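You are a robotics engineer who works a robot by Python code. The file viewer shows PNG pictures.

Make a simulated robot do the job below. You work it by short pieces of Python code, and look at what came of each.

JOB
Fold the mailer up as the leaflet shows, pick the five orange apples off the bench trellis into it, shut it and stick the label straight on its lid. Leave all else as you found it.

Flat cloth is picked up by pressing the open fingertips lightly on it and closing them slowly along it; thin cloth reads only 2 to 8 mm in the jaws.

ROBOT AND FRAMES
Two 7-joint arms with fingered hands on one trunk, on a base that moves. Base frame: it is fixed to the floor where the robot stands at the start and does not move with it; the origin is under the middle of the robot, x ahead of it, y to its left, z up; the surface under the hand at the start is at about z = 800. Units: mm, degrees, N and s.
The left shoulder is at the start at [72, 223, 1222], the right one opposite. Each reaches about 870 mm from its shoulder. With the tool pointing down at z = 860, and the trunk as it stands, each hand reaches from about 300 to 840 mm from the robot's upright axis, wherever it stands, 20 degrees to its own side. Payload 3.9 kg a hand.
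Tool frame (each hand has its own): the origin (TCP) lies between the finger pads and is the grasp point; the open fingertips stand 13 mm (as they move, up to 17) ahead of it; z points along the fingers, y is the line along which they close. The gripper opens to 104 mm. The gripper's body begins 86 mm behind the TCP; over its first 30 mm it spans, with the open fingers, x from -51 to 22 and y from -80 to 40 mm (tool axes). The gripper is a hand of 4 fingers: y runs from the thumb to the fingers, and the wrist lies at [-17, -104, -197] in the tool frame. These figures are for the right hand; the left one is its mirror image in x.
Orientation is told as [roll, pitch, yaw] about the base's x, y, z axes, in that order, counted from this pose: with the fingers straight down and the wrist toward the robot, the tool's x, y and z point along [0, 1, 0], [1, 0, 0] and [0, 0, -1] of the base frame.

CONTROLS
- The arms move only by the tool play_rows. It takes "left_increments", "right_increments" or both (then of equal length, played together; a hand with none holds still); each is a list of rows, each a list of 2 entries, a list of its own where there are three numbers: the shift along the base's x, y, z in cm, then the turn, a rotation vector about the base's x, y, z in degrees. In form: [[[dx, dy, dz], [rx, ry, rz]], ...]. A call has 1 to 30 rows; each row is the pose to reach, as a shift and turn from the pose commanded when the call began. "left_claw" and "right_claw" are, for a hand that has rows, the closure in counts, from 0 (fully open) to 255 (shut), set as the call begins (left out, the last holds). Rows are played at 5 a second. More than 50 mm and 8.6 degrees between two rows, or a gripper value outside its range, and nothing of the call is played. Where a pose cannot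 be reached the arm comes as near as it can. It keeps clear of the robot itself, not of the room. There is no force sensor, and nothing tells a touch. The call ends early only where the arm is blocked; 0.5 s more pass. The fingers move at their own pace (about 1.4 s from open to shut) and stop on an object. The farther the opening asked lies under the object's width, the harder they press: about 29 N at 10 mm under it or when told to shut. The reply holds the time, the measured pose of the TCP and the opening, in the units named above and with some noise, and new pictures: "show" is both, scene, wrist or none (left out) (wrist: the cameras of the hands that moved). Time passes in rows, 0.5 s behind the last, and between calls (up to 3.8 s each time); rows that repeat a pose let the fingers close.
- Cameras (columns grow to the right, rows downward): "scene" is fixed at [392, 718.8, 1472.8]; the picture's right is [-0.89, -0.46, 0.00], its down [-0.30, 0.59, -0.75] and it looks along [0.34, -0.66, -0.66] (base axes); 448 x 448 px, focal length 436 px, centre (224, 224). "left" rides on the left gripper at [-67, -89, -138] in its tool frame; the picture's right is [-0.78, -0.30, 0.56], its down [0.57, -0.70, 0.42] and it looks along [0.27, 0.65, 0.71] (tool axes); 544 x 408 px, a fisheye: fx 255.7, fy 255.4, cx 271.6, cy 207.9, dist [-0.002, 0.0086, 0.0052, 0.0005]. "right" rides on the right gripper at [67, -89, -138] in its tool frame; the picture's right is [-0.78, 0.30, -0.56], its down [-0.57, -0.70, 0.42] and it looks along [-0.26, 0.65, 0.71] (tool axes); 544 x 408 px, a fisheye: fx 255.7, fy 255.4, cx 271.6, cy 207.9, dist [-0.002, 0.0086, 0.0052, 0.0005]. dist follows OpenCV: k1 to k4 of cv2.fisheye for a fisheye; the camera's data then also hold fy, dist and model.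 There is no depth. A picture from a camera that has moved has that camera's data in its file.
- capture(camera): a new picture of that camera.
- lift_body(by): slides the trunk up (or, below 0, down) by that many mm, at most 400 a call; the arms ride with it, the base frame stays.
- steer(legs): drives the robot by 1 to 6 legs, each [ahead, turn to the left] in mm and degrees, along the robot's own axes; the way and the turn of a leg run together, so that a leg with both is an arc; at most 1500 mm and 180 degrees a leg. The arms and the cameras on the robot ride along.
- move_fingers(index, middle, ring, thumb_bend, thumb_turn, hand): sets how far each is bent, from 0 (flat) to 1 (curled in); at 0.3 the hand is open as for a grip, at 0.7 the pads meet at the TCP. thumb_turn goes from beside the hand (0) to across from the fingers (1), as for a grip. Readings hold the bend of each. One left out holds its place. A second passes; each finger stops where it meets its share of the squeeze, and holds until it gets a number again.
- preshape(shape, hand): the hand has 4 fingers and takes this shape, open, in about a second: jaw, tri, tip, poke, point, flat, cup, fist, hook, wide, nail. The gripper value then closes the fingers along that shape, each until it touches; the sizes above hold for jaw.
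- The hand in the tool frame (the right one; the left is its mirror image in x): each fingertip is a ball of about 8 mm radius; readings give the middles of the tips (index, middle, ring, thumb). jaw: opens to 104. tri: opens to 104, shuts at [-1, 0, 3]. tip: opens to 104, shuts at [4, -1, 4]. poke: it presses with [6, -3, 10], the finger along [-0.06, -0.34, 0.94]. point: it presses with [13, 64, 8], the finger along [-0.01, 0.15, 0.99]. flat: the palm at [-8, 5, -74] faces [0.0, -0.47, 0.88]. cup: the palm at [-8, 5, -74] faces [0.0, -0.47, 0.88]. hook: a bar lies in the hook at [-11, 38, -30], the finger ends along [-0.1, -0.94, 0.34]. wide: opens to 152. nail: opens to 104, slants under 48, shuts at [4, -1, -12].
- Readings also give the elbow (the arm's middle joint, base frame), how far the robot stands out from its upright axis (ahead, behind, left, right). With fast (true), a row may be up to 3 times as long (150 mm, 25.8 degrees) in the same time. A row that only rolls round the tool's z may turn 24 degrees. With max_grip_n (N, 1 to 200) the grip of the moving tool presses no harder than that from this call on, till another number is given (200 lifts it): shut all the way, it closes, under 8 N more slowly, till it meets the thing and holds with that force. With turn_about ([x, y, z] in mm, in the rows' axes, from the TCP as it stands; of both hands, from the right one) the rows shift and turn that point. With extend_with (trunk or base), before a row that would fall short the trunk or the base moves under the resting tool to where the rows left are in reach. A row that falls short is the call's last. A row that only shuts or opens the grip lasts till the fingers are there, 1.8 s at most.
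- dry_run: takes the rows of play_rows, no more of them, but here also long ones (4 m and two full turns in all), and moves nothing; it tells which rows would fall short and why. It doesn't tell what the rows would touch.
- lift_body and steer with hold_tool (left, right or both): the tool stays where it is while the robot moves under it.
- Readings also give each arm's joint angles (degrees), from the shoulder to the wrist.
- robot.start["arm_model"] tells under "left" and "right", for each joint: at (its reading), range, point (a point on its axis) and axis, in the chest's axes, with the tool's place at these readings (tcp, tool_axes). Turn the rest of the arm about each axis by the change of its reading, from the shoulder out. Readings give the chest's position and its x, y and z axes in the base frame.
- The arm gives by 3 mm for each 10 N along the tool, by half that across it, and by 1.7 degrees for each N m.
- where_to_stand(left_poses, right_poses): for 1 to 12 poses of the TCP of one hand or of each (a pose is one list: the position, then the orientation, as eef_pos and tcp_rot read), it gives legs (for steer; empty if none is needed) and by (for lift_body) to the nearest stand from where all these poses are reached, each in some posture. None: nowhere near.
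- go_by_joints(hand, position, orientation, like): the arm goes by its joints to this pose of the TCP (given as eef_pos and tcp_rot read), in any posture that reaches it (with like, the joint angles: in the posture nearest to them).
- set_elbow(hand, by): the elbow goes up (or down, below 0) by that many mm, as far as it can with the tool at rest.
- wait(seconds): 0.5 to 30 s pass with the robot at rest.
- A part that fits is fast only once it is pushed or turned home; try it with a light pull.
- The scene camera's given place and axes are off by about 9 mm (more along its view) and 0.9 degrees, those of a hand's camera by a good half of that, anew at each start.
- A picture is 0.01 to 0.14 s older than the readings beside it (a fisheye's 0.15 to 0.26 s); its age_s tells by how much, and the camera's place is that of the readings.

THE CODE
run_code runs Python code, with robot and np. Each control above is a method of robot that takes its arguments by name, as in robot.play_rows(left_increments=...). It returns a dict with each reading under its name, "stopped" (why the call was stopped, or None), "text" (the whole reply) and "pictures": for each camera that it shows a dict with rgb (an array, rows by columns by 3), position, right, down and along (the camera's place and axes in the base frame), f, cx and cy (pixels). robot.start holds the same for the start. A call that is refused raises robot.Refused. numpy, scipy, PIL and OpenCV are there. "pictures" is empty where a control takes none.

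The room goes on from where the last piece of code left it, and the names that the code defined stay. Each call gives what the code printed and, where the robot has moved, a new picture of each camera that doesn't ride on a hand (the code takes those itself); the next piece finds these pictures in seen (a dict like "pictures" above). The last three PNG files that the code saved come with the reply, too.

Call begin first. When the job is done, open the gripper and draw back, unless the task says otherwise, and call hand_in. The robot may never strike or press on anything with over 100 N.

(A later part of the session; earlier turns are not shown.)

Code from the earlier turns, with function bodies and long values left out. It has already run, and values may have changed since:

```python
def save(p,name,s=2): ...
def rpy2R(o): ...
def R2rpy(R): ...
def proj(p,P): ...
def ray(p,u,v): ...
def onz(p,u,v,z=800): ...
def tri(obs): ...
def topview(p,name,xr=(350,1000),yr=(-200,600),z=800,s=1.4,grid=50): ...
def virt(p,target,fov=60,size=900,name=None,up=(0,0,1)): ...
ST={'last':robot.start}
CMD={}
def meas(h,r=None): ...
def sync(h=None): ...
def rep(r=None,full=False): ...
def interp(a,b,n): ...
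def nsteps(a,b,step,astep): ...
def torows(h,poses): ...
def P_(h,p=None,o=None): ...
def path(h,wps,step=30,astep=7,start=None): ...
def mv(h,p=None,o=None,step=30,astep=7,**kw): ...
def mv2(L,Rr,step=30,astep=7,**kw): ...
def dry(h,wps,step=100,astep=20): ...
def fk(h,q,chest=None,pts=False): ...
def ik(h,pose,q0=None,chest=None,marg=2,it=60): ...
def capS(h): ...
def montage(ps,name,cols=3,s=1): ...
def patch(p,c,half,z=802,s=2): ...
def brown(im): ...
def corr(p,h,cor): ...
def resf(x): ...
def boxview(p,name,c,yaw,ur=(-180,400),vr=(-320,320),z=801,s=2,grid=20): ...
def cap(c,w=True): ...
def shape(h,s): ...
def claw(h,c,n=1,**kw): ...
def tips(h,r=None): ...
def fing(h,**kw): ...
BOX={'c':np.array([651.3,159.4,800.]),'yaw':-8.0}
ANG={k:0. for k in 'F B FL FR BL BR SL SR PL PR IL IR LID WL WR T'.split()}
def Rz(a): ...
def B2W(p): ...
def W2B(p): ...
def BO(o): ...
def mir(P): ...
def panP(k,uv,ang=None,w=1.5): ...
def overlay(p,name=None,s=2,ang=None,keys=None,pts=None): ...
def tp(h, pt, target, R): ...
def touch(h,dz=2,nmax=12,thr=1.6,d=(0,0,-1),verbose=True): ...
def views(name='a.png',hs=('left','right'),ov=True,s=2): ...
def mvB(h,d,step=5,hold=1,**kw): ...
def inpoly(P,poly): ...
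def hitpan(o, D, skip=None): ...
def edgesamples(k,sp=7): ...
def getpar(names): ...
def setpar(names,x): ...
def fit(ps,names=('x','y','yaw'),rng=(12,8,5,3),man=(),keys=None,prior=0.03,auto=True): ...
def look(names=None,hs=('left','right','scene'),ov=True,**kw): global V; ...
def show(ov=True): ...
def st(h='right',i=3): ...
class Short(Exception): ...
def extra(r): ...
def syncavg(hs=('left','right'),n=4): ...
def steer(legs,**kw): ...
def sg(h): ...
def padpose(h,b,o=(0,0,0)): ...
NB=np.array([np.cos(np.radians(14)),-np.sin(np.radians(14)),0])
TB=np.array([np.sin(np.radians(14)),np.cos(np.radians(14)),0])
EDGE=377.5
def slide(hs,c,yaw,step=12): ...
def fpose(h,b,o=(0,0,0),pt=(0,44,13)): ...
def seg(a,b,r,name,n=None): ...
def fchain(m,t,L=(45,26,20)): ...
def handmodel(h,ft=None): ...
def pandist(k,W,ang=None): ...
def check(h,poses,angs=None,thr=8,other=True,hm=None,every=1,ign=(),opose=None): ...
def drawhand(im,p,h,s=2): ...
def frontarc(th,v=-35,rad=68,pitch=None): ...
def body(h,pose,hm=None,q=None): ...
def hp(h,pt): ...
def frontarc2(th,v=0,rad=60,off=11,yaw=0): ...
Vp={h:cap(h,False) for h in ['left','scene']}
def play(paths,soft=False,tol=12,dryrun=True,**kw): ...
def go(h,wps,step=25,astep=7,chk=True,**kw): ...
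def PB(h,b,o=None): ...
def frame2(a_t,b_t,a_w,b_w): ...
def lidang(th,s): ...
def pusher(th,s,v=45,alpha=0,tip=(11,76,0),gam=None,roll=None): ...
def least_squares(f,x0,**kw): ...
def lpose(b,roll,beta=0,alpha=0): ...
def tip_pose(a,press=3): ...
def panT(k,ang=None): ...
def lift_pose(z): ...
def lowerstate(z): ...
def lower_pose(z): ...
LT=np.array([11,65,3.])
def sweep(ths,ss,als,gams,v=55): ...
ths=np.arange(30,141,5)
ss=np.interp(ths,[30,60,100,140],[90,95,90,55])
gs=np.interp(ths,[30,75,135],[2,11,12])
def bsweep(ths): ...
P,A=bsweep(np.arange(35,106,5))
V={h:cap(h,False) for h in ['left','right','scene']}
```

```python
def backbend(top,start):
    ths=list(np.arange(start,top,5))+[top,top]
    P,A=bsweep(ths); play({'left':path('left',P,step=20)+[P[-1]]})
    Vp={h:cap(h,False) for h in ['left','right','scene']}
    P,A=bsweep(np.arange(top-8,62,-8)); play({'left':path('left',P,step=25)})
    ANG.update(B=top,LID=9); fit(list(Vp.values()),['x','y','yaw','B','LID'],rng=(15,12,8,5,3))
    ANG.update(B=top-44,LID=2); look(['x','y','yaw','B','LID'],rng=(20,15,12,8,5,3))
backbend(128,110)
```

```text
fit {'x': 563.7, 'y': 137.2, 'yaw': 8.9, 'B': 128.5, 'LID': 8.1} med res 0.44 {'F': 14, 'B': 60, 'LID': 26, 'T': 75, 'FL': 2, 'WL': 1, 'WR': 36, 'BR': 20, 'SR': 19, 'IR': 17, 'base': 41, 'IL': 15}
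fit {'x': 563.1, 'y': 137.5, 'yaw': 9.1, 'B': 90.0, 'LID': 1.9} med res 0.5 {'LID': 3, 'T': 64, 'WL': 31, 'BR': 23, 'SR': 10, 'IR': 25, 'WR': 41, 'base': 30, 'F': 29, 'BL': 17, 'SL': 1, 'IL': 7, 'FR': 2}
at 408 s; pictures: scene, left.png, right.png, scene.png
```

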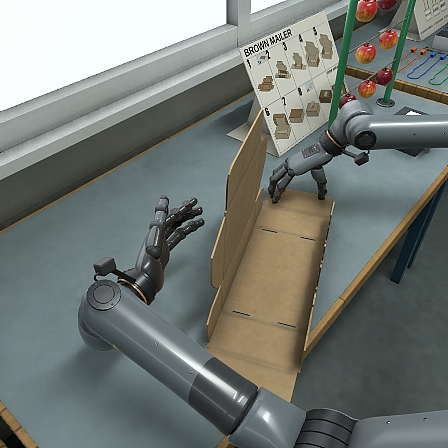

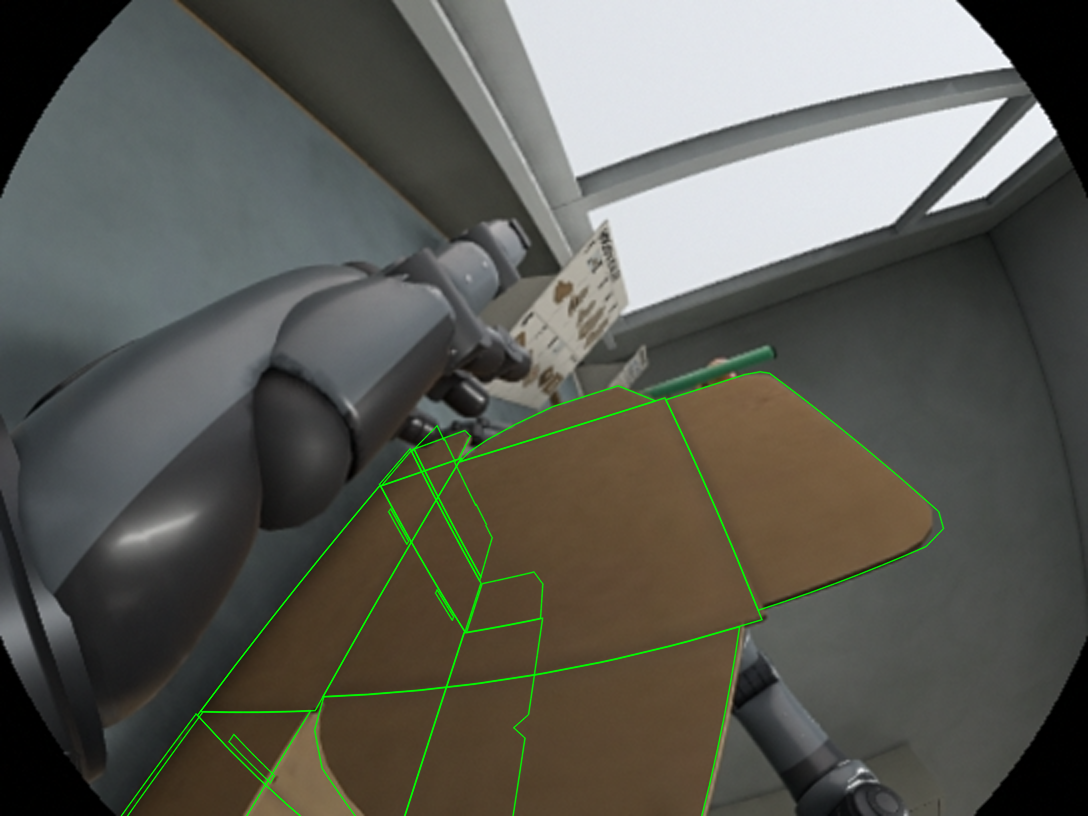

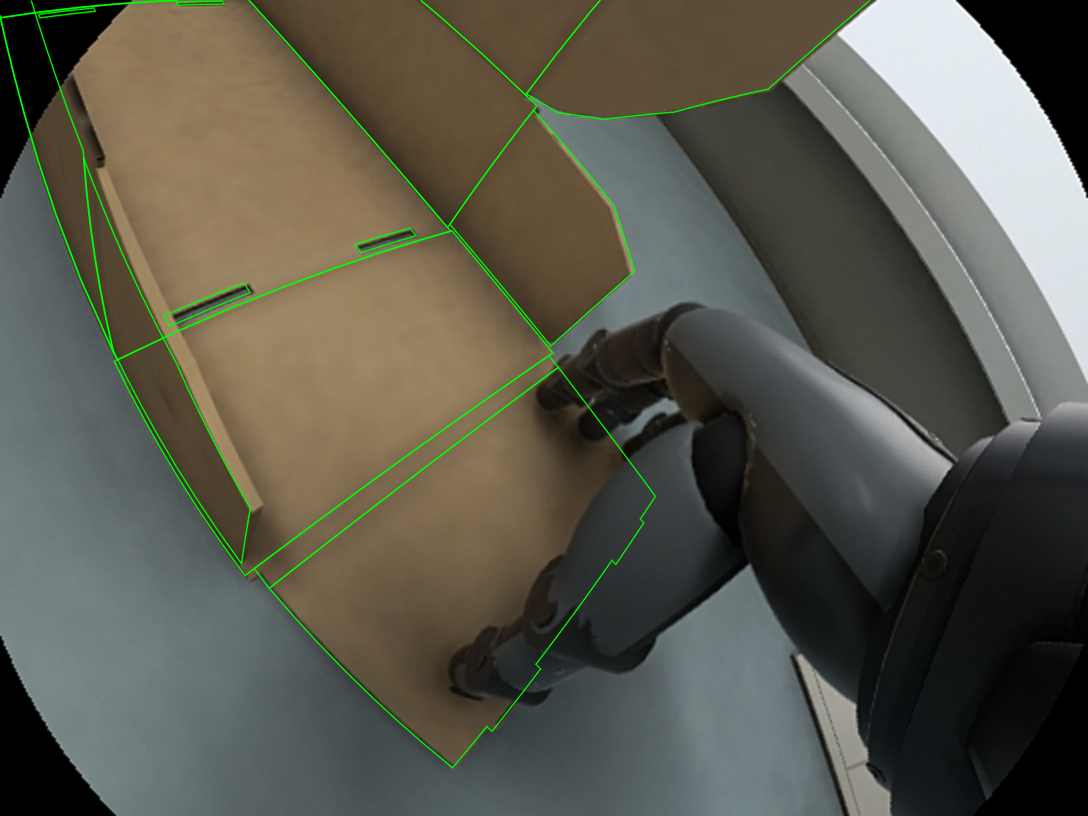

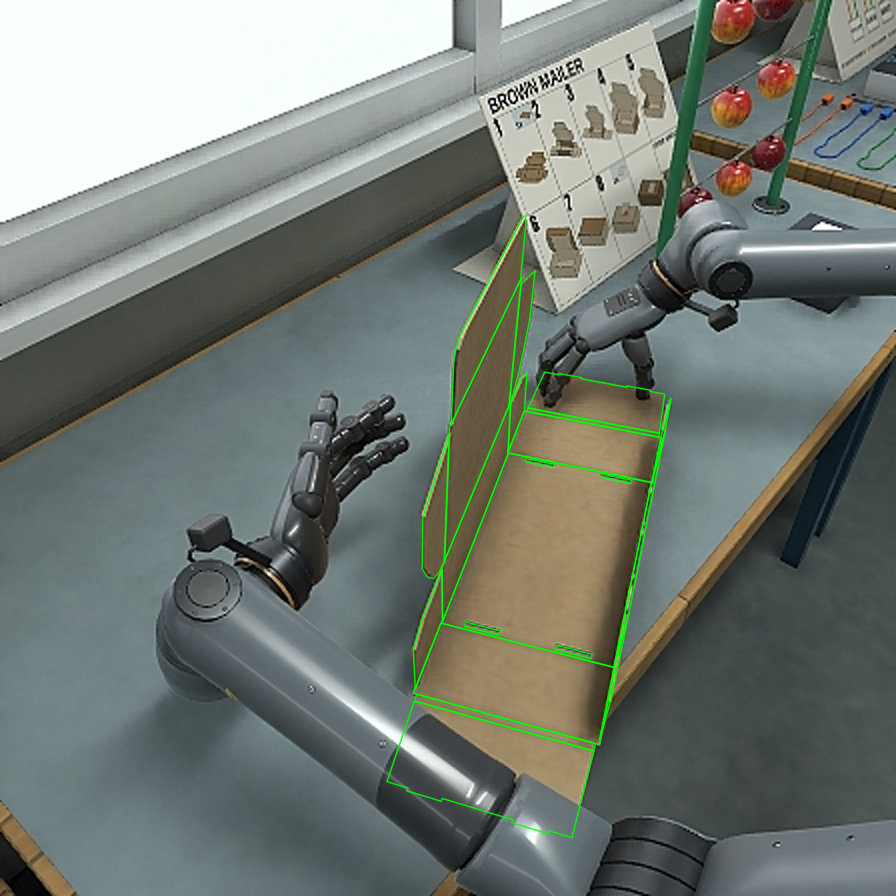

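```python
ANG['F']=91
print(W2B(tips('left')))
wl=path('left',[lpose([150,110,170],75,15,0),lpose([140,205,190],85,42,0),lpose([70,222,200],110,55,5),lpose([20,200,200],150,55,20)],step=25,astep=8)
wl+=path('left',[PB('left',[-60,220,170],[0,0,-40])],start=wl[-1],astep=8)
check('left',wl)
print(robot.dry_run(left_increments=torows('left',wl[::2]))['text'])
```

```text
[[159.7  34.3 182.4]
 [150.8  32.3 159.2]
 [147.1  35.6 136.4]
 [199.8  69.3 199.4]]
check left 22 {'IK': (-71.8, 19)} q [-64. 118.  69. 142.  86. -53.  51.]
left hand would fall short: row 9, 10, 11 (row 9: joint 1, 4 at its end (1 is at the shoulder); short by 14.0 mm and 12.0 degrees; another posture of the arm reaches the last pose; with extend_with the robot looks for a place from which the rows are in reach)
left fingertips at the last pose, as now bent (base frame): [[523.0, 304.0, 979.0], [535.0, 325.0, 975.0], [546.0, 346.0, 976.0], [502.0, 290.0, 1029.0]]
at 410 s; pictures: scene
```

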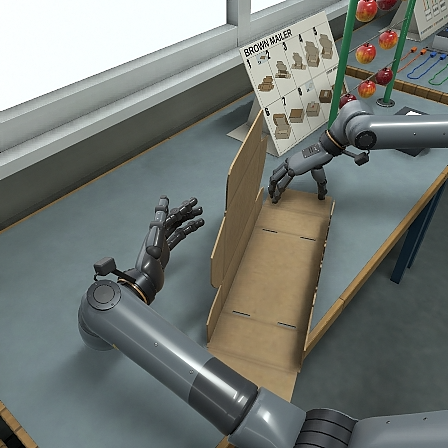

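```python
wl=path('left',[lpose([150,110,170],75,15,0),lpose([140,212,190],85,42,0),lpose([100,228,200],100,50,5)],step=25,astep=8); check('left',wl,thr=15); play({'left':wl})
mvB('right',[0,0,25],step=8); go('right',[PB('right',[0,-250,120],[0,0,15])])
r=robot.lift_body(by=60,hold_tool='both'); ST['last']=r; print(extra(r),r['stopped'])
r=robot.steer(legs=[[-90,0]],hold_tool='both'); ST['last']=r; print(extra(r),r['stopped']); rep(full=True); syncavg(n=3)
wl=path('left',[lpose([60,230,200],135,55,15),PB('left',[-10,260,170],[0,0,-50])],step=25,astep=8); check('left',wl,thr=15); play({'left':wl})
shape('left','jaw')
look(['x','y','yaw','B','F']); rep(full=True)
```

```text
check left 9 {} q [-15.  10.  23. 140.  78. -62.  40.]
check right 4 {} q [ 45.  68. -41. 105.  78. -59.   3.]
[] None
[] None
left [ 564.1  375.6 1002.6] [-81.3  -5.2   2.3] gap 40.9 err [ 4.2 -1.6 -2.4] [ 0.3  0.3 -0. ]
   j [-3.8, 13.9, 16.6, 120.0, 76.8, -54.3, 31.4] elb [111.9, 559.4, 911.1] bend [0.27, 0.27, 0.27, 0.35, 0.0] tips [[-13.4, 64.0, 1.0], [11.4, 64.7, 3.6], [34.3, 63.9, -0.8], [-41.2, 55.6, -46.7]]
right [ 602.5 -110.2  918.2] [-0.2 -0.3 24.3] gap 100.7 err [-0.1 -0.9 -1.8] [-0.1 -0.4  0.2]
   j [54.0, 51.1, -46.7, 76.1, 77.5, -56.0, -10.9] elb [160.2, -170.5, 1115.4] bend [0.32, 0.3, 0.3, 0.3, 0.98] tips [[12.1, 58.1, 1.1], [-10.7, 60.4, 4.7], [-35.3, 59.6, 0.6], [-0.4, -60.1, 0.9]]
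t 421.1 base [-34.4, 287.6, -13.8] chest [-37.1, 286.5, 1189.7] stopped None
check left 12 {} q [  9.  50.  -6. 132.  52. -82.  14.]
fit {'x': 562.3, 'y': 136.4, 'yaw': 9.0, 'B': 89.8, 'F': 91.9} med res 0.5 {'base': 62, 'F': 63, 'T': 29, 'BL': 39, 'SL': 4, 'IL': 80, 'WL': 24, 'FR': 10, 'BR': 35, 'SR': 32, 'IR': 104, 'WR': 36, 'LID': 2}
left [510.2 394.1 971.9] [ -0.2   0.1 -40.9] gap 99.1 err [-1.9  1.4  1.9] [-0.1  0.2 -0. ]
   j [8.7, 50.2, -5.7, 132.7, 52.1, -82.8, 14.4] elb [205.7, 677.2, 1011.1] bend [0.31, 0.3, 0.3, 0.21, 0.98] tips [[-11.7, 58.5, 2.3], [10.9, 60.1, 4.2], [35.5, 60.1, 1.1], [0.4, -59.8, 1.1]]
right [ 602.2 -110.   918.6] [-0.3 -0.3 24.3] gap 100.7 err [-0.   0.1  0.1] [-0. -0.  0.]
   j [54.1, 51.2, -46.7, 76.2, 77.5, -56.0, -10.8] elb [160.2, -170.5, 1115.4] bend [0.32, 0.3, 0.3, 0.3, 0.98] tips [[12.1, 58.1, 1.1], [-10.7, 60.4, 4.7], [-35.3, 59.6, 0.6], [-0.4, -60.1, 0.9]]
t 427.6 base [-34.3, 287.6, -13.8] chest [-37.2, 286.6, 1190.3] stopped None
at 428 s; pictures: scene, left.png, right.png, scene.png
```

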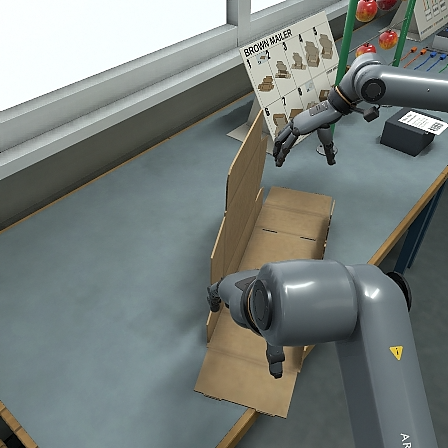

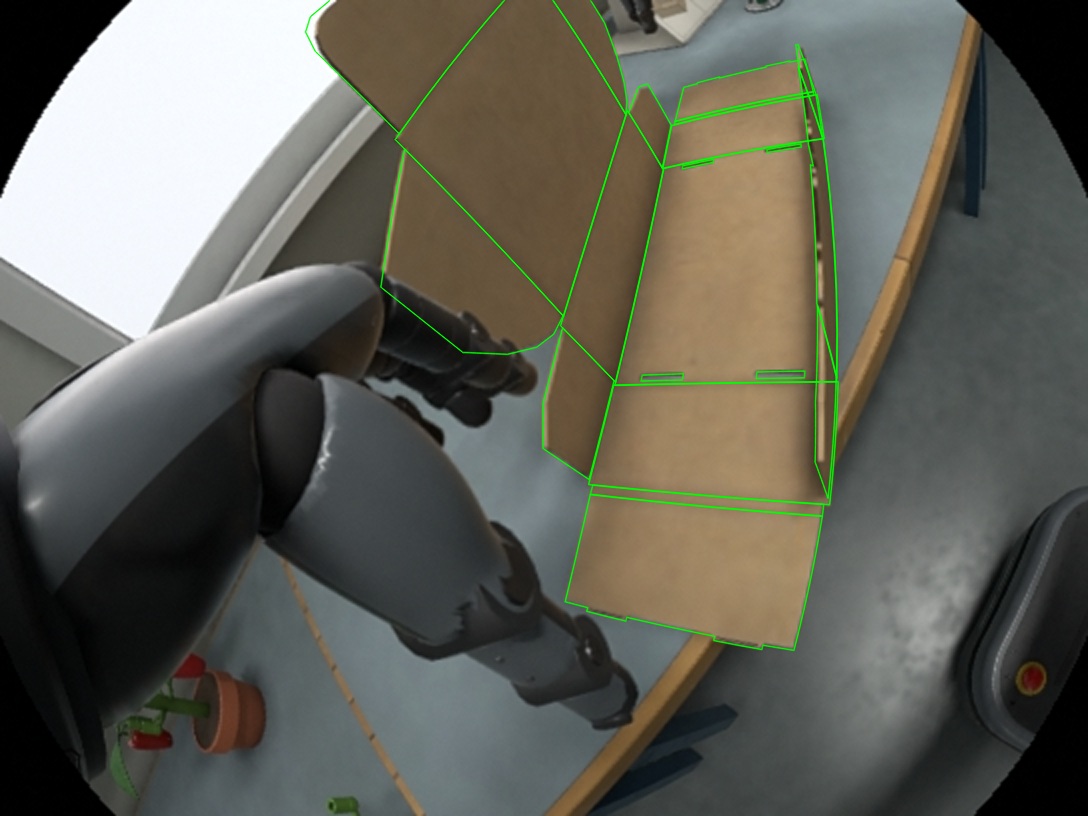

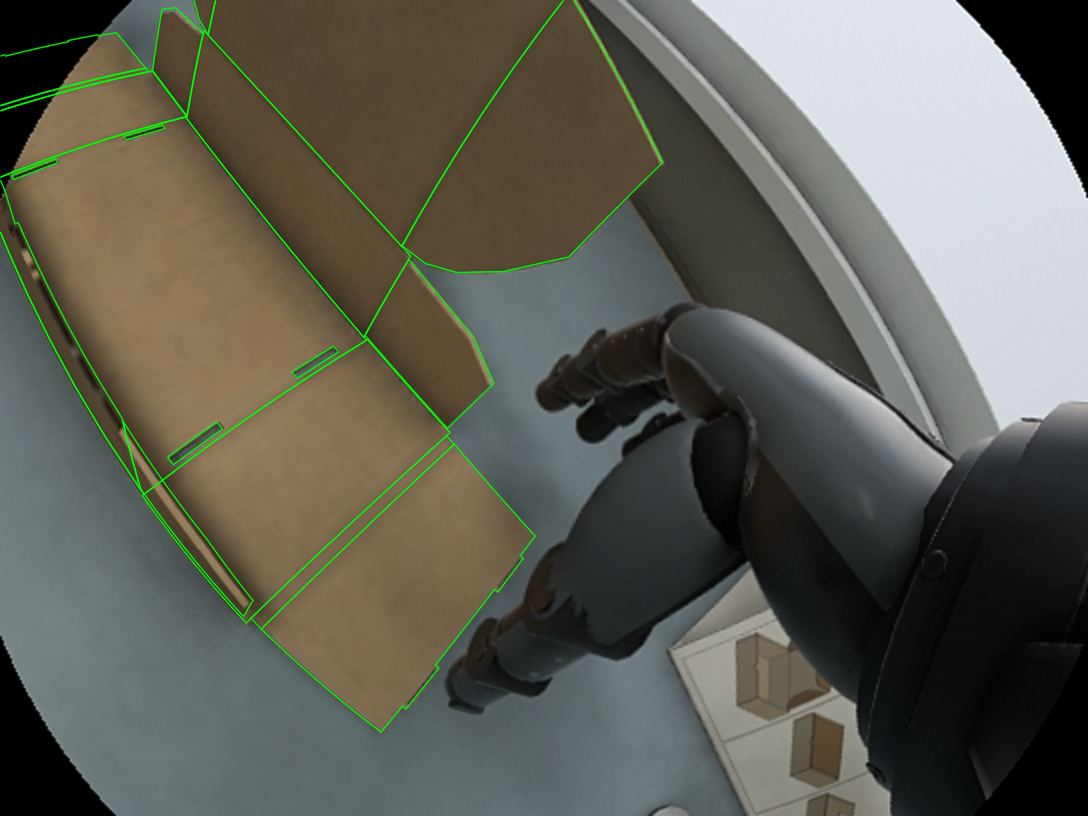

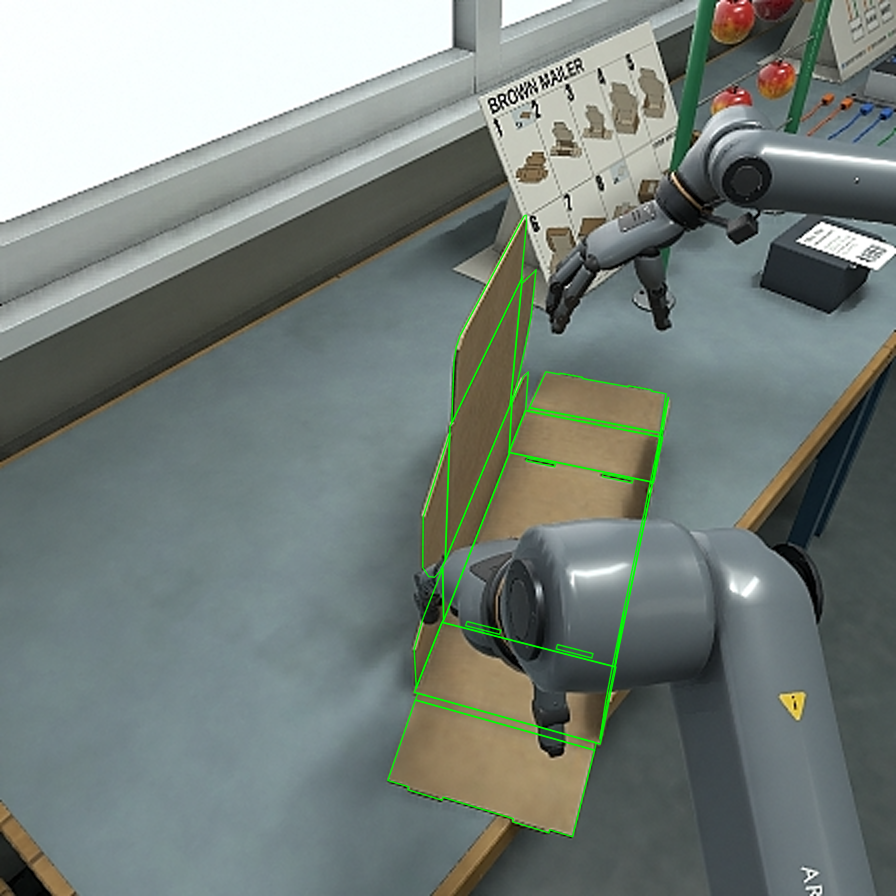

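```python
go('right',[PB('right',[-50,-160,135],[0,0,5]),PB('right',[-80,-45,130],[0,0,0])],claw_=None) if False else None
go('right',[PB('right',[-50,-160,135],[0,0,5]),PB('right',[-80,-45,130],[0,0,0])])
claw('right',120,1); go('right',[PB('right',[-80,-45,58],[0,0,0])],step=20); claw('right',255,3,max_grip_n=20)
go('left',[P_('left',CMD['left'][0]+[0,40,20])])
tgt=(EDGE+70)*NB+275*TB
slide(['right'],tgt,-14,step=8)
look(['x','y','yaw'],rng=(20,15,12,8,5,3)); print(BOX['c']@NB-EDGE,BOX['c']@TB); rep()
```

```text
check right 10 {} q [ 44.  53. -54. 120.  40. -69.  49.]
check right 4 {} q [ 39.  49. -58. 114.  31. -62.  49.]
check left 2 {} q [  6.  52.   3. 132.  58. -84.  10.]
fit {'x': 505.7, 'y': 155.4, 'yaw': -15.2} med res 0.77 {'BL': 38, 'SL': 2, 'IL': 86, 'WL': 42, 'BR': 29, 'IR': 39, 'WR': 35, 'LID': 1, 'FL': 1, 'FR': 4, 'T': 5}
75.62895889266707 273.09760991419176
left [511.1 434.1 992.2] [ -0.1   0.1 -40.7] gap 99.1 err [-1.   1.4  2.2] [-0.   0.1  0.2]
right [412.  134.2 858. ] [  0.3  -0.1 -13.9] gap 0.2 err [-0.2 -0.1  0. ] [ 0.3 -0.2  0.1]
t 439.4 base [-34.4, 287.6, -13.8] chest [-36.9, 286.0, 1190.8] stopped None
at 439 s; pictures: scene, left.png, right.png, scene.png
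```

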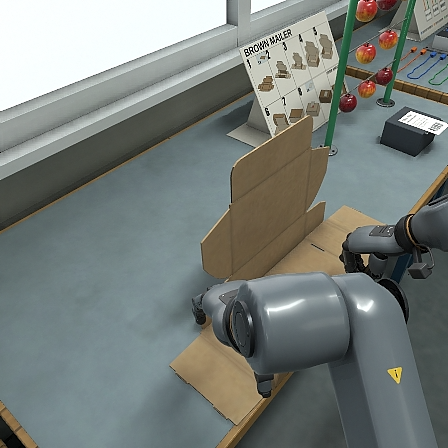

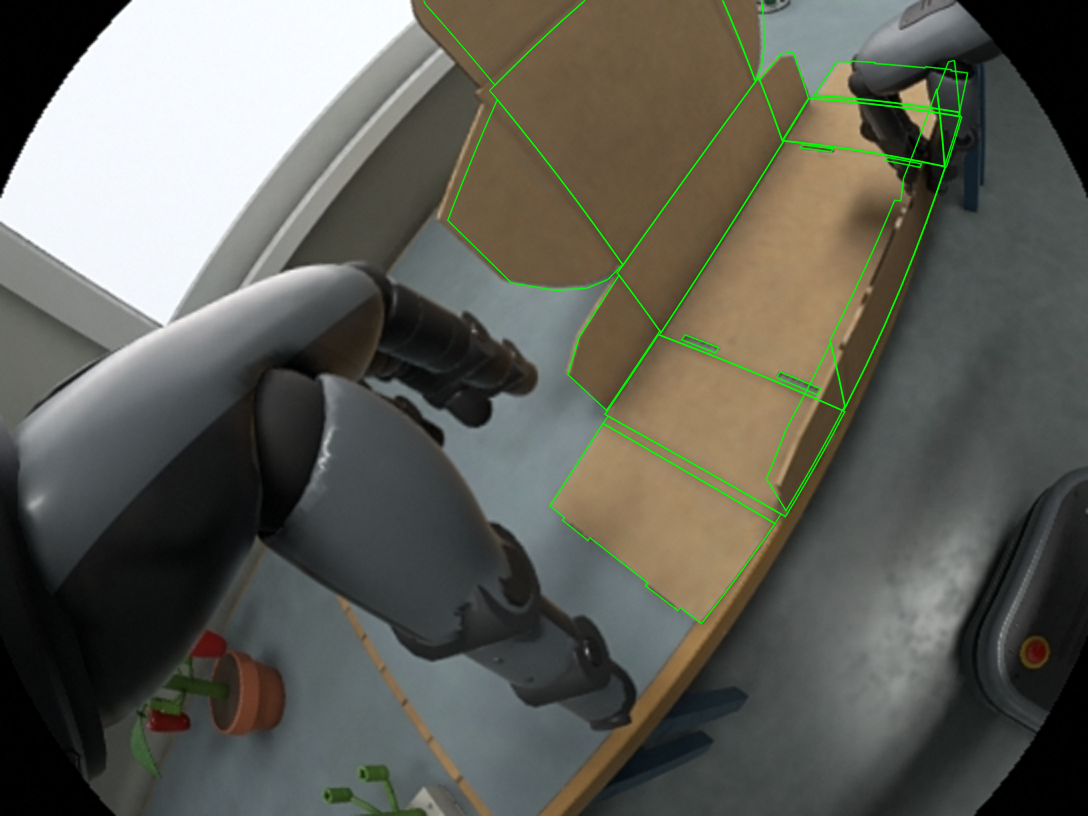

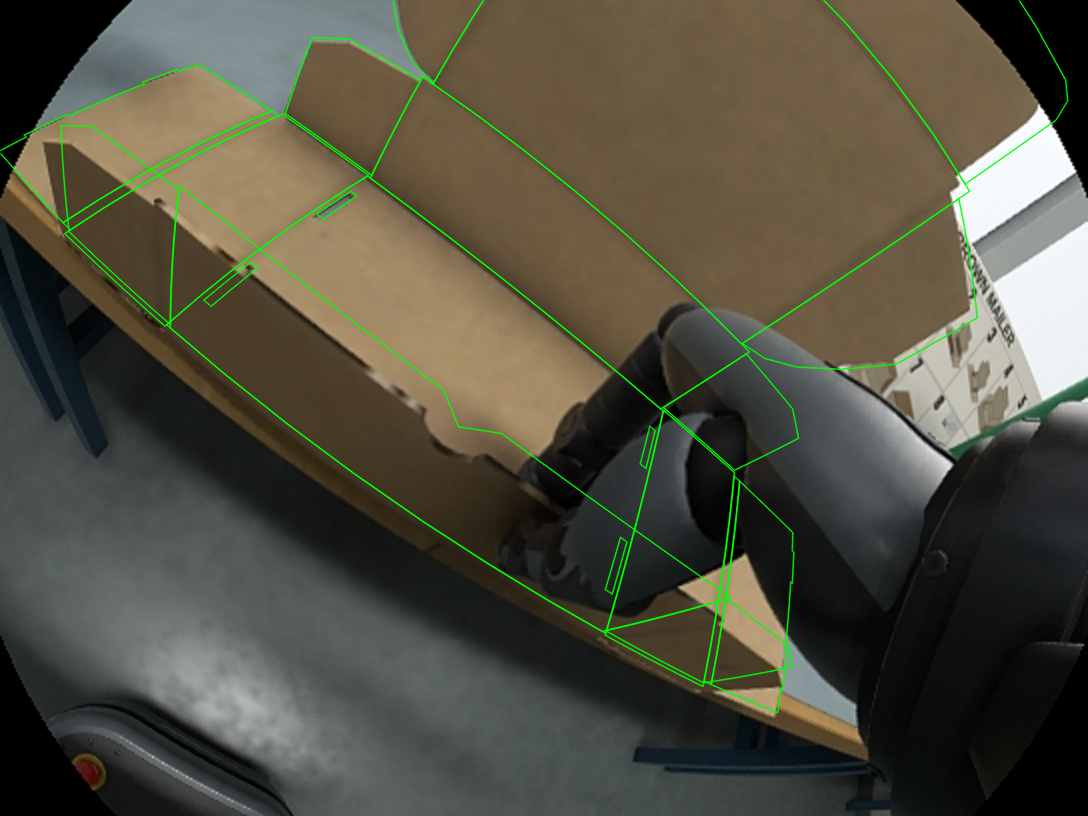

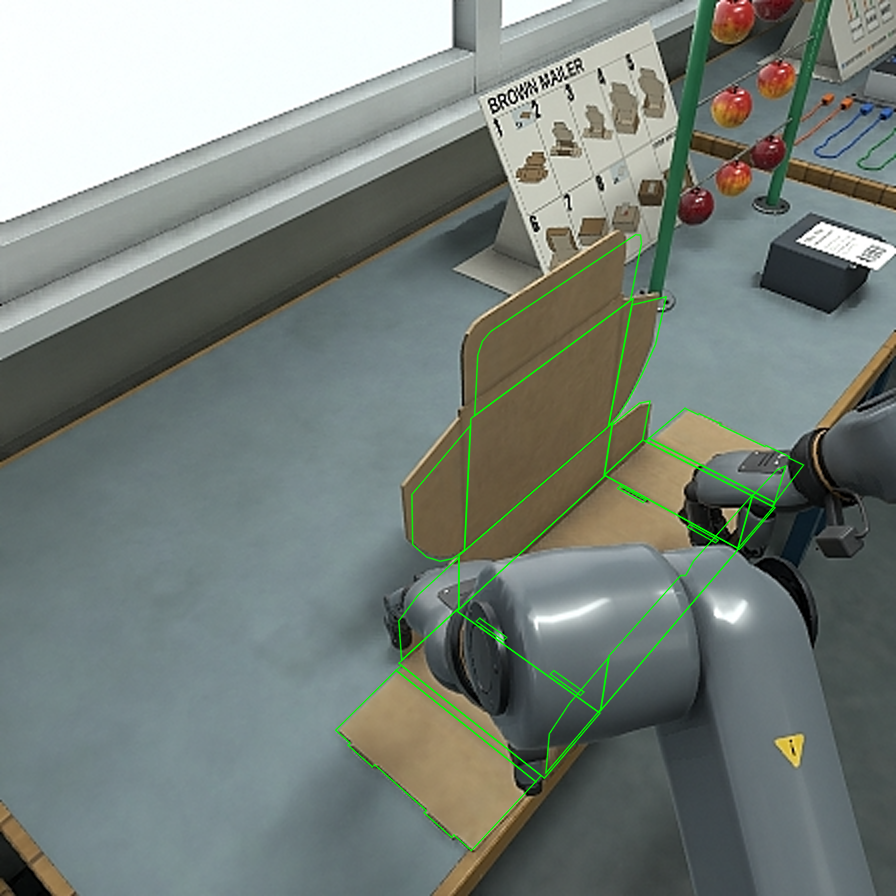

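```python
slide(['right'],(EDGE+42)*NB+275*TB,-14,step=6)
mvB('right',[5,0,0]); claw('right',120,2)
go('right',[PB('right',[-80,-45,120]),PB('right',[-70,-200,140],[0,0,50])])
look(['x','y','yaw','B','F','LID'],rng=(20,15,12,8,5,3)); print(BOX['c']@NB-EDGE,BOX['c']@TB)
shape('right','point'); r=fing('right',index=0); r=fing('right',index=0); print(r['right_fingertips'])
```

```text
check right 10 {} q [  4.  60. -10. 138.  67. -71.  -2.]
fit {'x': 474.7, 'y': 161.0, 'yaw': -17.5, 'B': 86.7, 'F': 87.1, 'LID': 0.5} med res 0.49 {'base': 35, 'F': 34, 'T': 63, 'BL': 35, 'SL': 15, 'IL': 83, 'WL': 67, 'FR': 6, 'BR': 32, 'SR': 11, 'IR': 67, 'WR': 33, 'FL': 4, 'LID': 2}
44.15946823225693 271.1038492540599
[[16.3, 92.8, -21.6], [-11.0, -7.2, -55.7], [-30.0, -10.3, -60.6], [18.7, 30.2, -26.6]]
at 450 s; pictures: scene, left.png, right.png, scene.png
```

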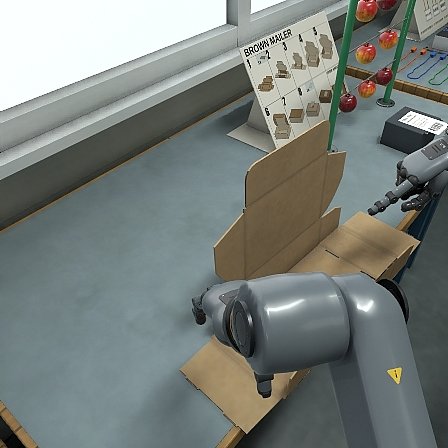

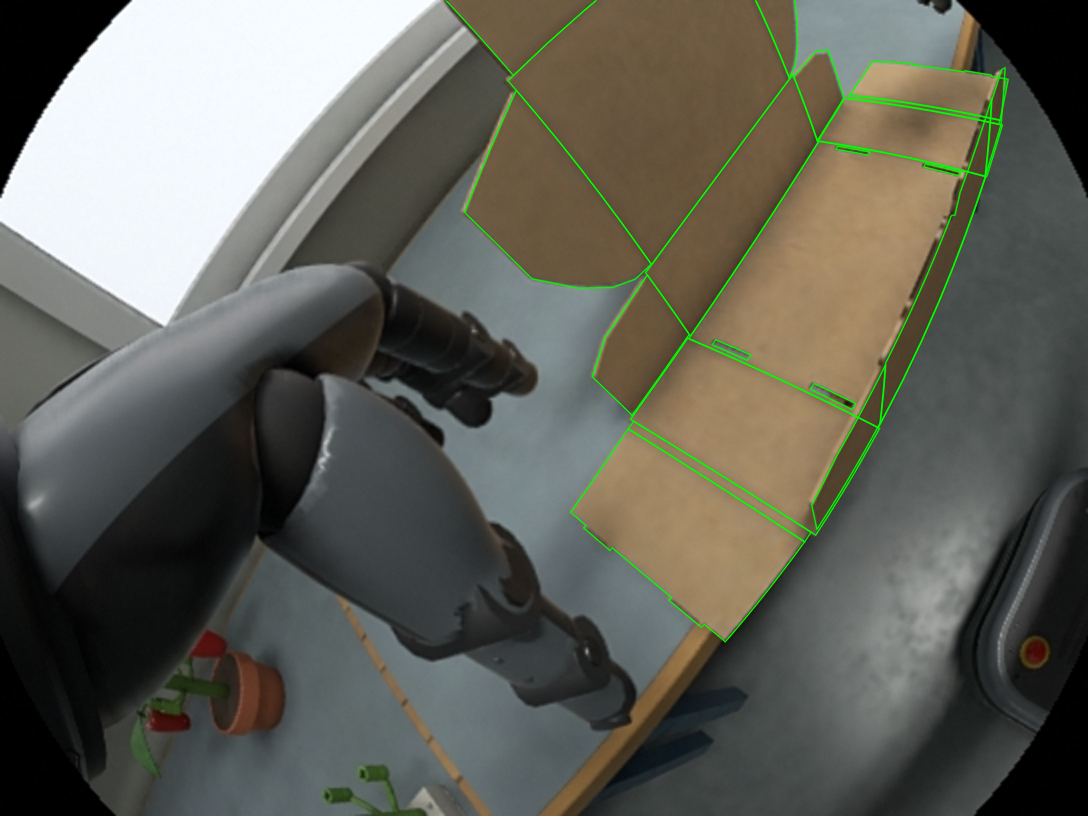

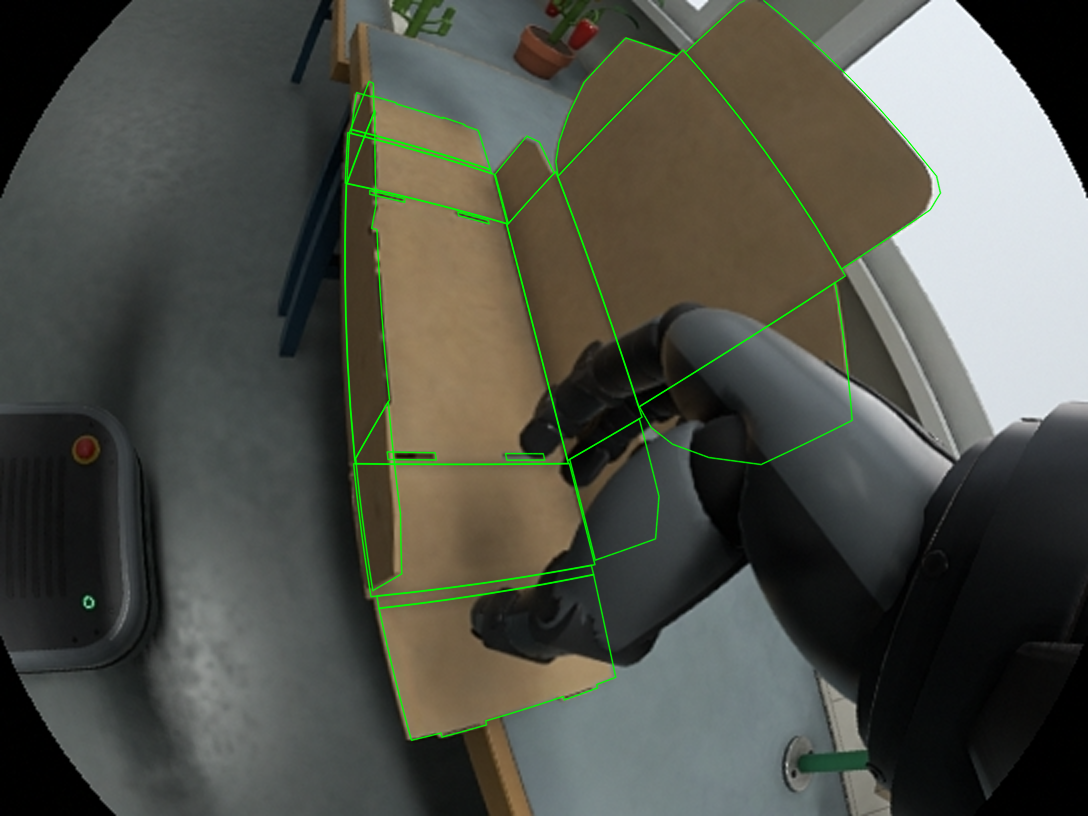

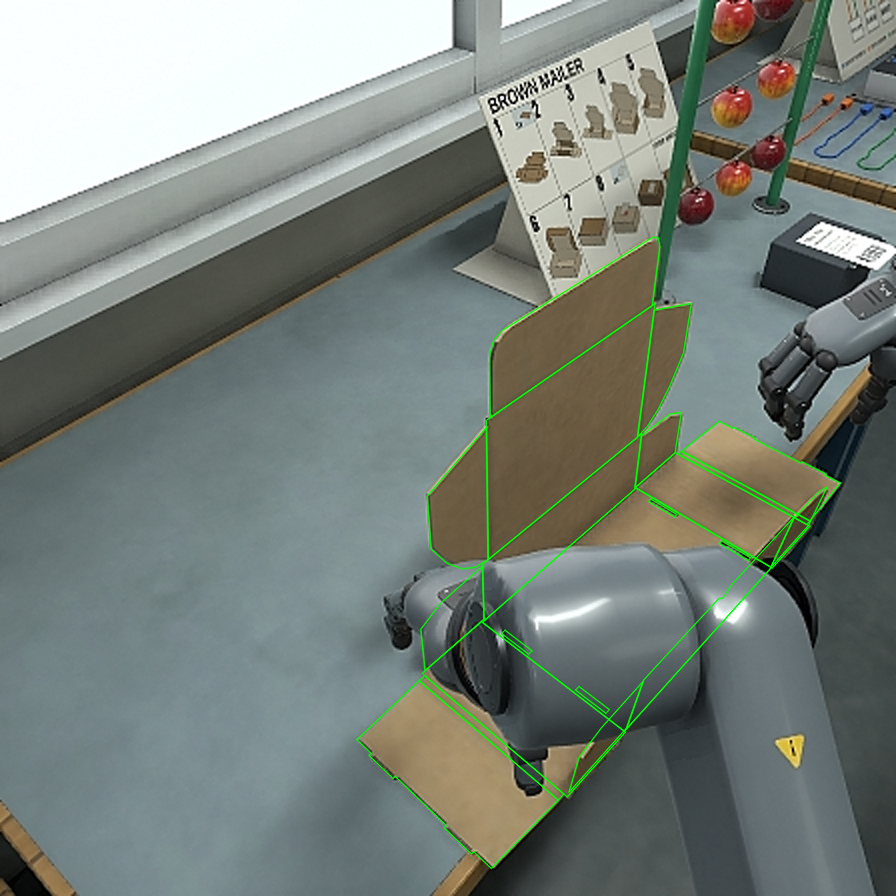

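```python
PEG=np.array([16,94,-23.])
def pegpose(h,b,yaw=90,pitch=0): return tp(h,hp(h,PEG),B2W(b),BO([0,pitch,-sg(h)*yaw]))
def flapb(h,w,phi,z=28,r=None):
    s=sg(h); f=1 if w=='B' else -1; t=np.radians(phi); r=np.interp(phi,[0,60,130],[60,56,48]) if r is None else r
    e=np.array([-f*np.sin(t),s*np.cos(t)]); m=np.array([f*np.cos(t),s*np.sin(t)])
    return np.array([*(np.array([f*81.5,s*122.5])+r*e+9.5*m),z])
def flappose(h,w,phi,**k): return pegpose(h,flapb(h,w,phi,**k),yaw=90 if w=='B' else 80)
def hold(h,b=(-5,30),yaw=65,depth=8,c=30,via=True):
    o=[0,0,-sg(h)*yaw]
    if c is not None: claw(h,c,1)
    go(h,[PB(h,[b[0],b[1],110],o),PB(h,[b[0],b[1],22],o)]); play({h:path(h,[PB(h,[b[0],b[1],15-depth],o)],step=4)})
def unhold(h,up=100):
    mvB(h,[0,0,20],step=7,hold=0); mvB(h,[0,0,up-20],step=25,hold=0)
go('left',[PB('left',[-20,150,150],[0,0,-60])])
hold('left')
ph=list(range(0,136,9))
check('right',[flappose('right','B',p) for p in ph],[{**ANG,'BR':p} for p in ph],thr=12)
check('right',[flappose('right','F',p) for p in ph],[{**ANG,'BR':90,'FR':p} for p in ph],thr=12)
w=path('right',[pegpose('right',[0,-230,110]),pegpose('right',[102,-230,50]),pegpose('right',[102,-182,28])]); check('right',w,thr=12); rep()
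```

```text
check left 6 {} q [ 22.  47. -16. 122.  71. -82. -16.]
check left 10 {'base/indextip': (5.1, 9), 'base/middletip': (7.0, 9), 'base/thumbtip': (7.8, 9)} q [ 26.  33. -39. 107.  54. -68. -18.]
check right 16 {'BR/index1': (0.7, 0), 'BR/index2': (-2.4, 0), 'BR/index3': (-1.6, 0), 'BR/indextip': (-1.8, 0), 'WR/palm': (-2.6, 15), 'WR/ring1': (4.4, 15)} q [ 40.  52. -45.  86.  96. -66. -61.]
check right 16 {'FR/index1': (-0.8, 0), 'FR/index2': (-3.0, 0), 'FR/index3': (-1.8, 0), 'FR/indextip': (-0.8, 0)} q [ 23.  67. -43. 115.  87. -51. -40.]
check right 12 {'BR/index3': (9.4, 11), 'BR/indextip': (9.2, 11), 'BR/index1': (10.2, 11), 'BR/index2': (8.6, 11)} q [ 48.  46. -41.  58. 100. -77. -80.]
left [476.7 190.4 814.1] [  0.2  -0.9 -82.5] gap 90.6 err [-2.3 -0.8  7.1] [-0.9 -0.3 -0. ]
right [356.3 -12.1 939.2] [ 0.1  0.1 36. ] gap 47.9 err [-1.  -0.3 -0.8] [ 0.   0.1 -0. ]
t 456.8 base [-34.4, 287.6, -13.8] chest [-38.7, 286.3, 1189.6] stopped None
at 457 s; pictures: scene
```

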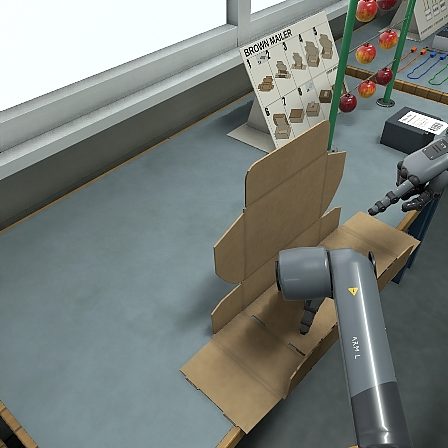

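```python
def flappose(h,w,phi,**k): return pegpose(h,flapb(h,w,phi,**k),yaw=np.interp(phi,[30,120],[90,70]) if w=='B' else 82)
check('right',[flappose('right','B',p) for p in ph],[{**ANG,'BR':p} for p in ph],thr=12)
play({'right':w})
def flapfold(h,w,top,start=0,back=50):
    k=w+('L' if h=='left' else 'R'); ph=list(np.arange(start,top,8))+[top,top]
    play({h:path(h,[flappose(h,w,p) for p in ph],step=12)+[flappose(h,w,top)]})
    global Vp
    Vp={c:cap(c,False) for c in ['left','right','scene']}; 
    play({h:path(h,[flappose(h,w,p) for p in np.arange(top-10,back-1,-10)],step=15)})
    return k
flapfold('right','B',130)
ANG['BR']=125; fit(list(Vp.values()),['x','y','yaw','B','BR'],rng=(15,12,8,5,3)); overlay(Vp['left'],'a.png')
ANG['BR']=85; ANG['B']=88; look(['x','y','yaw','B','BR'],rng=(15,12,8,5,3)); overlay(Vp['left'],'a.png',keys=['base']);
```

```text
check right 16 {'BR/index1': (0.7, 0), 'BR/index2': (-2.4, 0), 'BR/index3': (-1.6, 0), 'BR/indextip': (-1.8, 0)} q [ 30.  61. -46. 105.  83. -50. -32.]
fit {'x': 472.5, 'y': 160.4, 'yaw': -17.6, 'B': 86.6, 'BR': 131.4} med res 0.46 {'base': 36, 'F': 43, 'B': 6, 'BL': 20, 'WL': 35, 'FR': 23, 'BR': 10, 'SR': 21, 'IR': 41, 'WR': 60, 'IL': 35, 'LID': 2, 'T': 29, 'SL': 1}
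fit {'x': 472.0, 'y': 160.3, 'yaw': -17.6, 'B': 86.5, 'BR': 92.1} med res 0.5 {'base': 38, 'F': 37, 'BL': 34, 'WL': 54, 'FR': 26, 'BR': 18, 'SR': 21, 'IR': 48, 'WR': 82, 'B': 8, 'FL': 4, 'IL': 36, 'LID': 2, 'T': 29, 'SL': 1}
at 467 s; pictures: scene, right.png, scene.png, a.png
```

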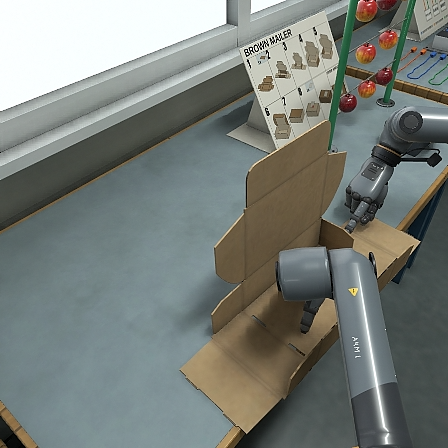

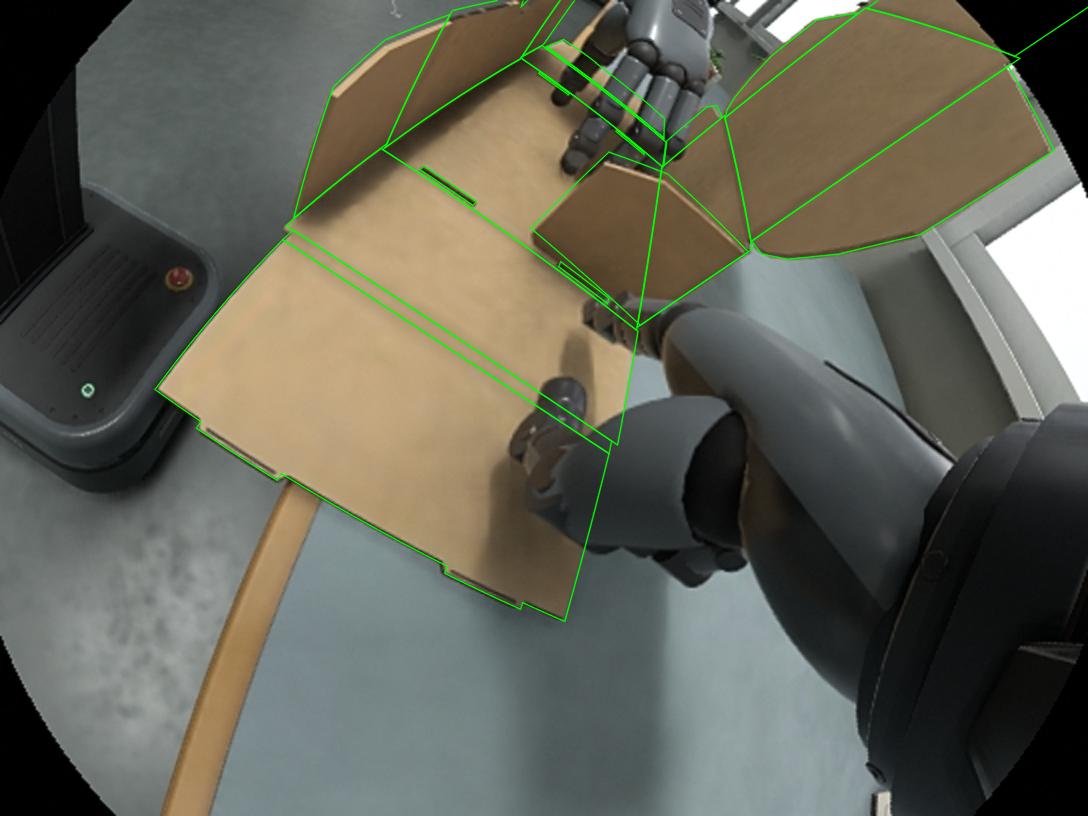

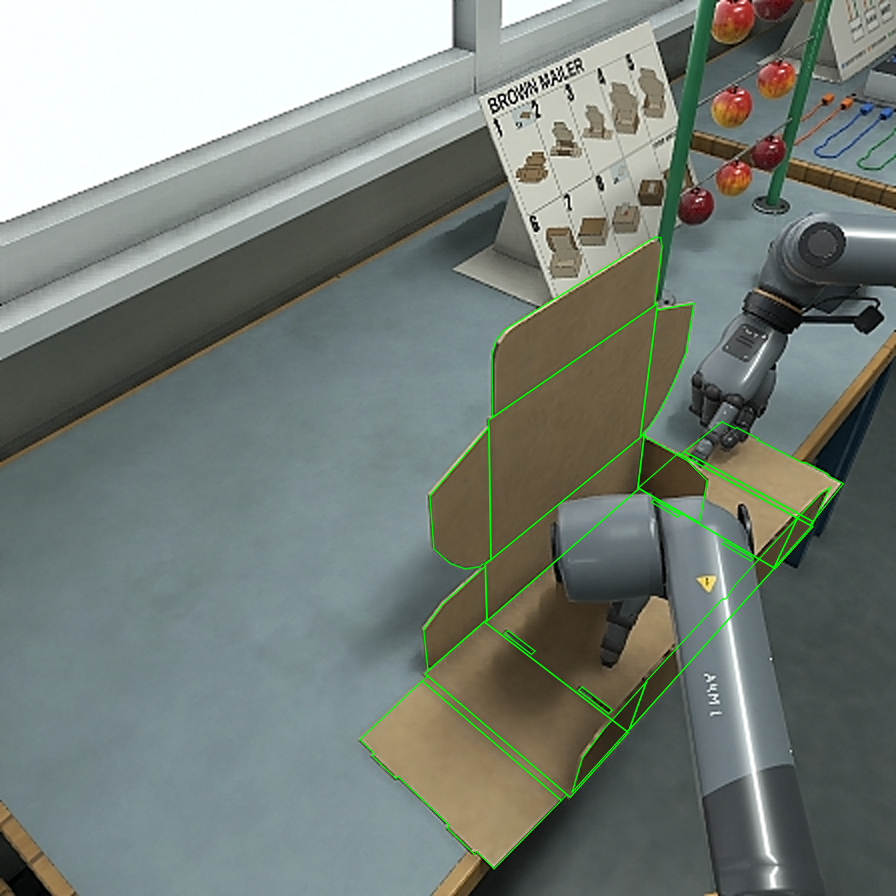

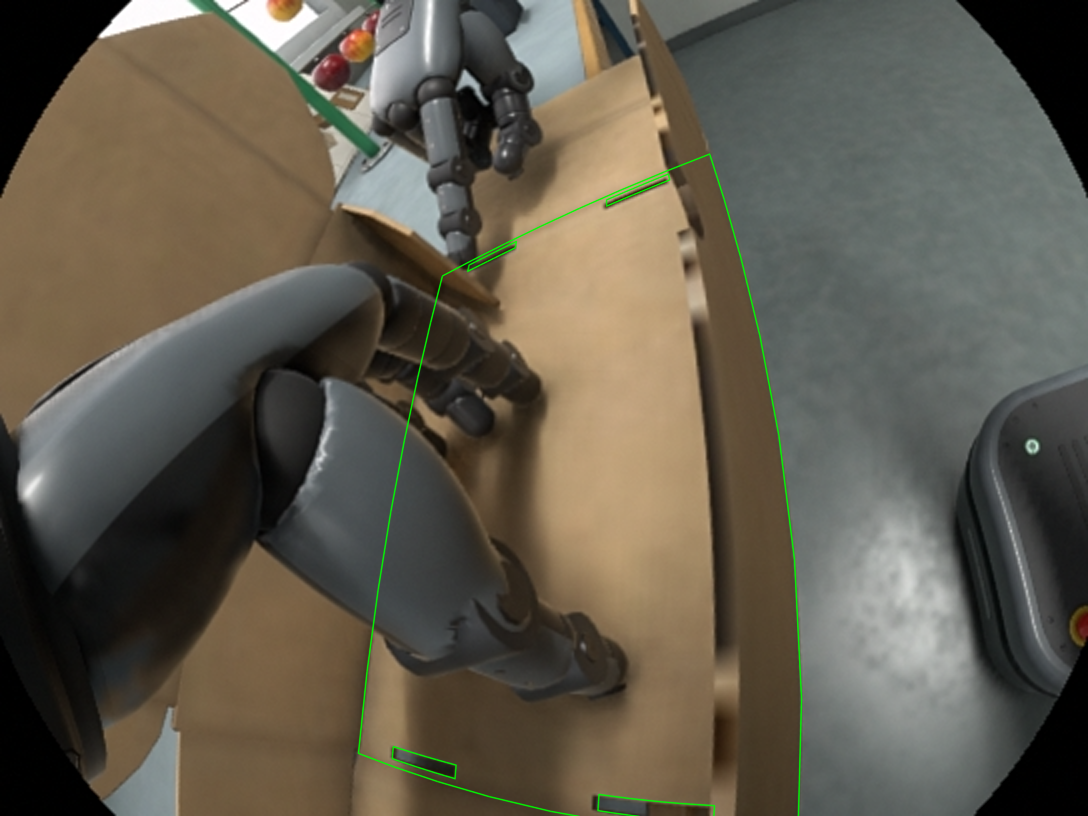

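```python
def toflap(h,w):
    s=sg(h); f=1 if w=='B' else -1; yw=90 if w=='B' else 82
    b=W2B(tips(h)[0])
    go(h,[pegpose(h,[b[0],s*225,max(b[2],45)],yw),pegpose(h,[f*104,s*225,45],yw),pegpose(h,[f*104,s*182,28],yw)])
toflap('right','F'); flapfold('right','F',130)
ANG['FR']=125; fit(list(Vp.values()),['x','y','yaw','F','FR'],rng=(15,12,8,5,3))
ANG['FR']=88; ANG['F']=88; look(['x','y','yaw','F','FR','BR','B'],rng=(15,12,8,5,3));
```

```text
check right 11 {} q [  4.  81. -28. 122. 100. -49. -56.]
fit {'x': 472.8, 'y': 160.3, 'yaw': -17.7, 'F': 88.2, 'FR': 132.5} med res 0.47 {'base': 52, 'F': 58, 'BL': 20, 'WL': 53, 'FR': 7, 'BR': 12, 'SR': 16, 'IR': 41, 'WR': 50, 'LID': 4, 'T': 35, 'FL': 2, 'SL': 6, 'IL': 45, 'B': 1}
fit {'x': 472.6, 'y': 159.7, 'yaw': -17.7, 'F': 87.5, 'FR': 101.5, 'BR': 92.1, 'B': 86.5} med res 0.51 {'base': 52, 'F': 59, 'BL': 24, 'WL': 49, 'FR': 12, 'BR': 14, 'SR': 12, 'IR': 45, 'WR': 65, 'B': 4, 'LID': 5, 'T': 35, 'FL': 1, 'IL': 43, 'SL': 1}
at 477 s; pictures: scene, left.png, right.png, scene.png
```

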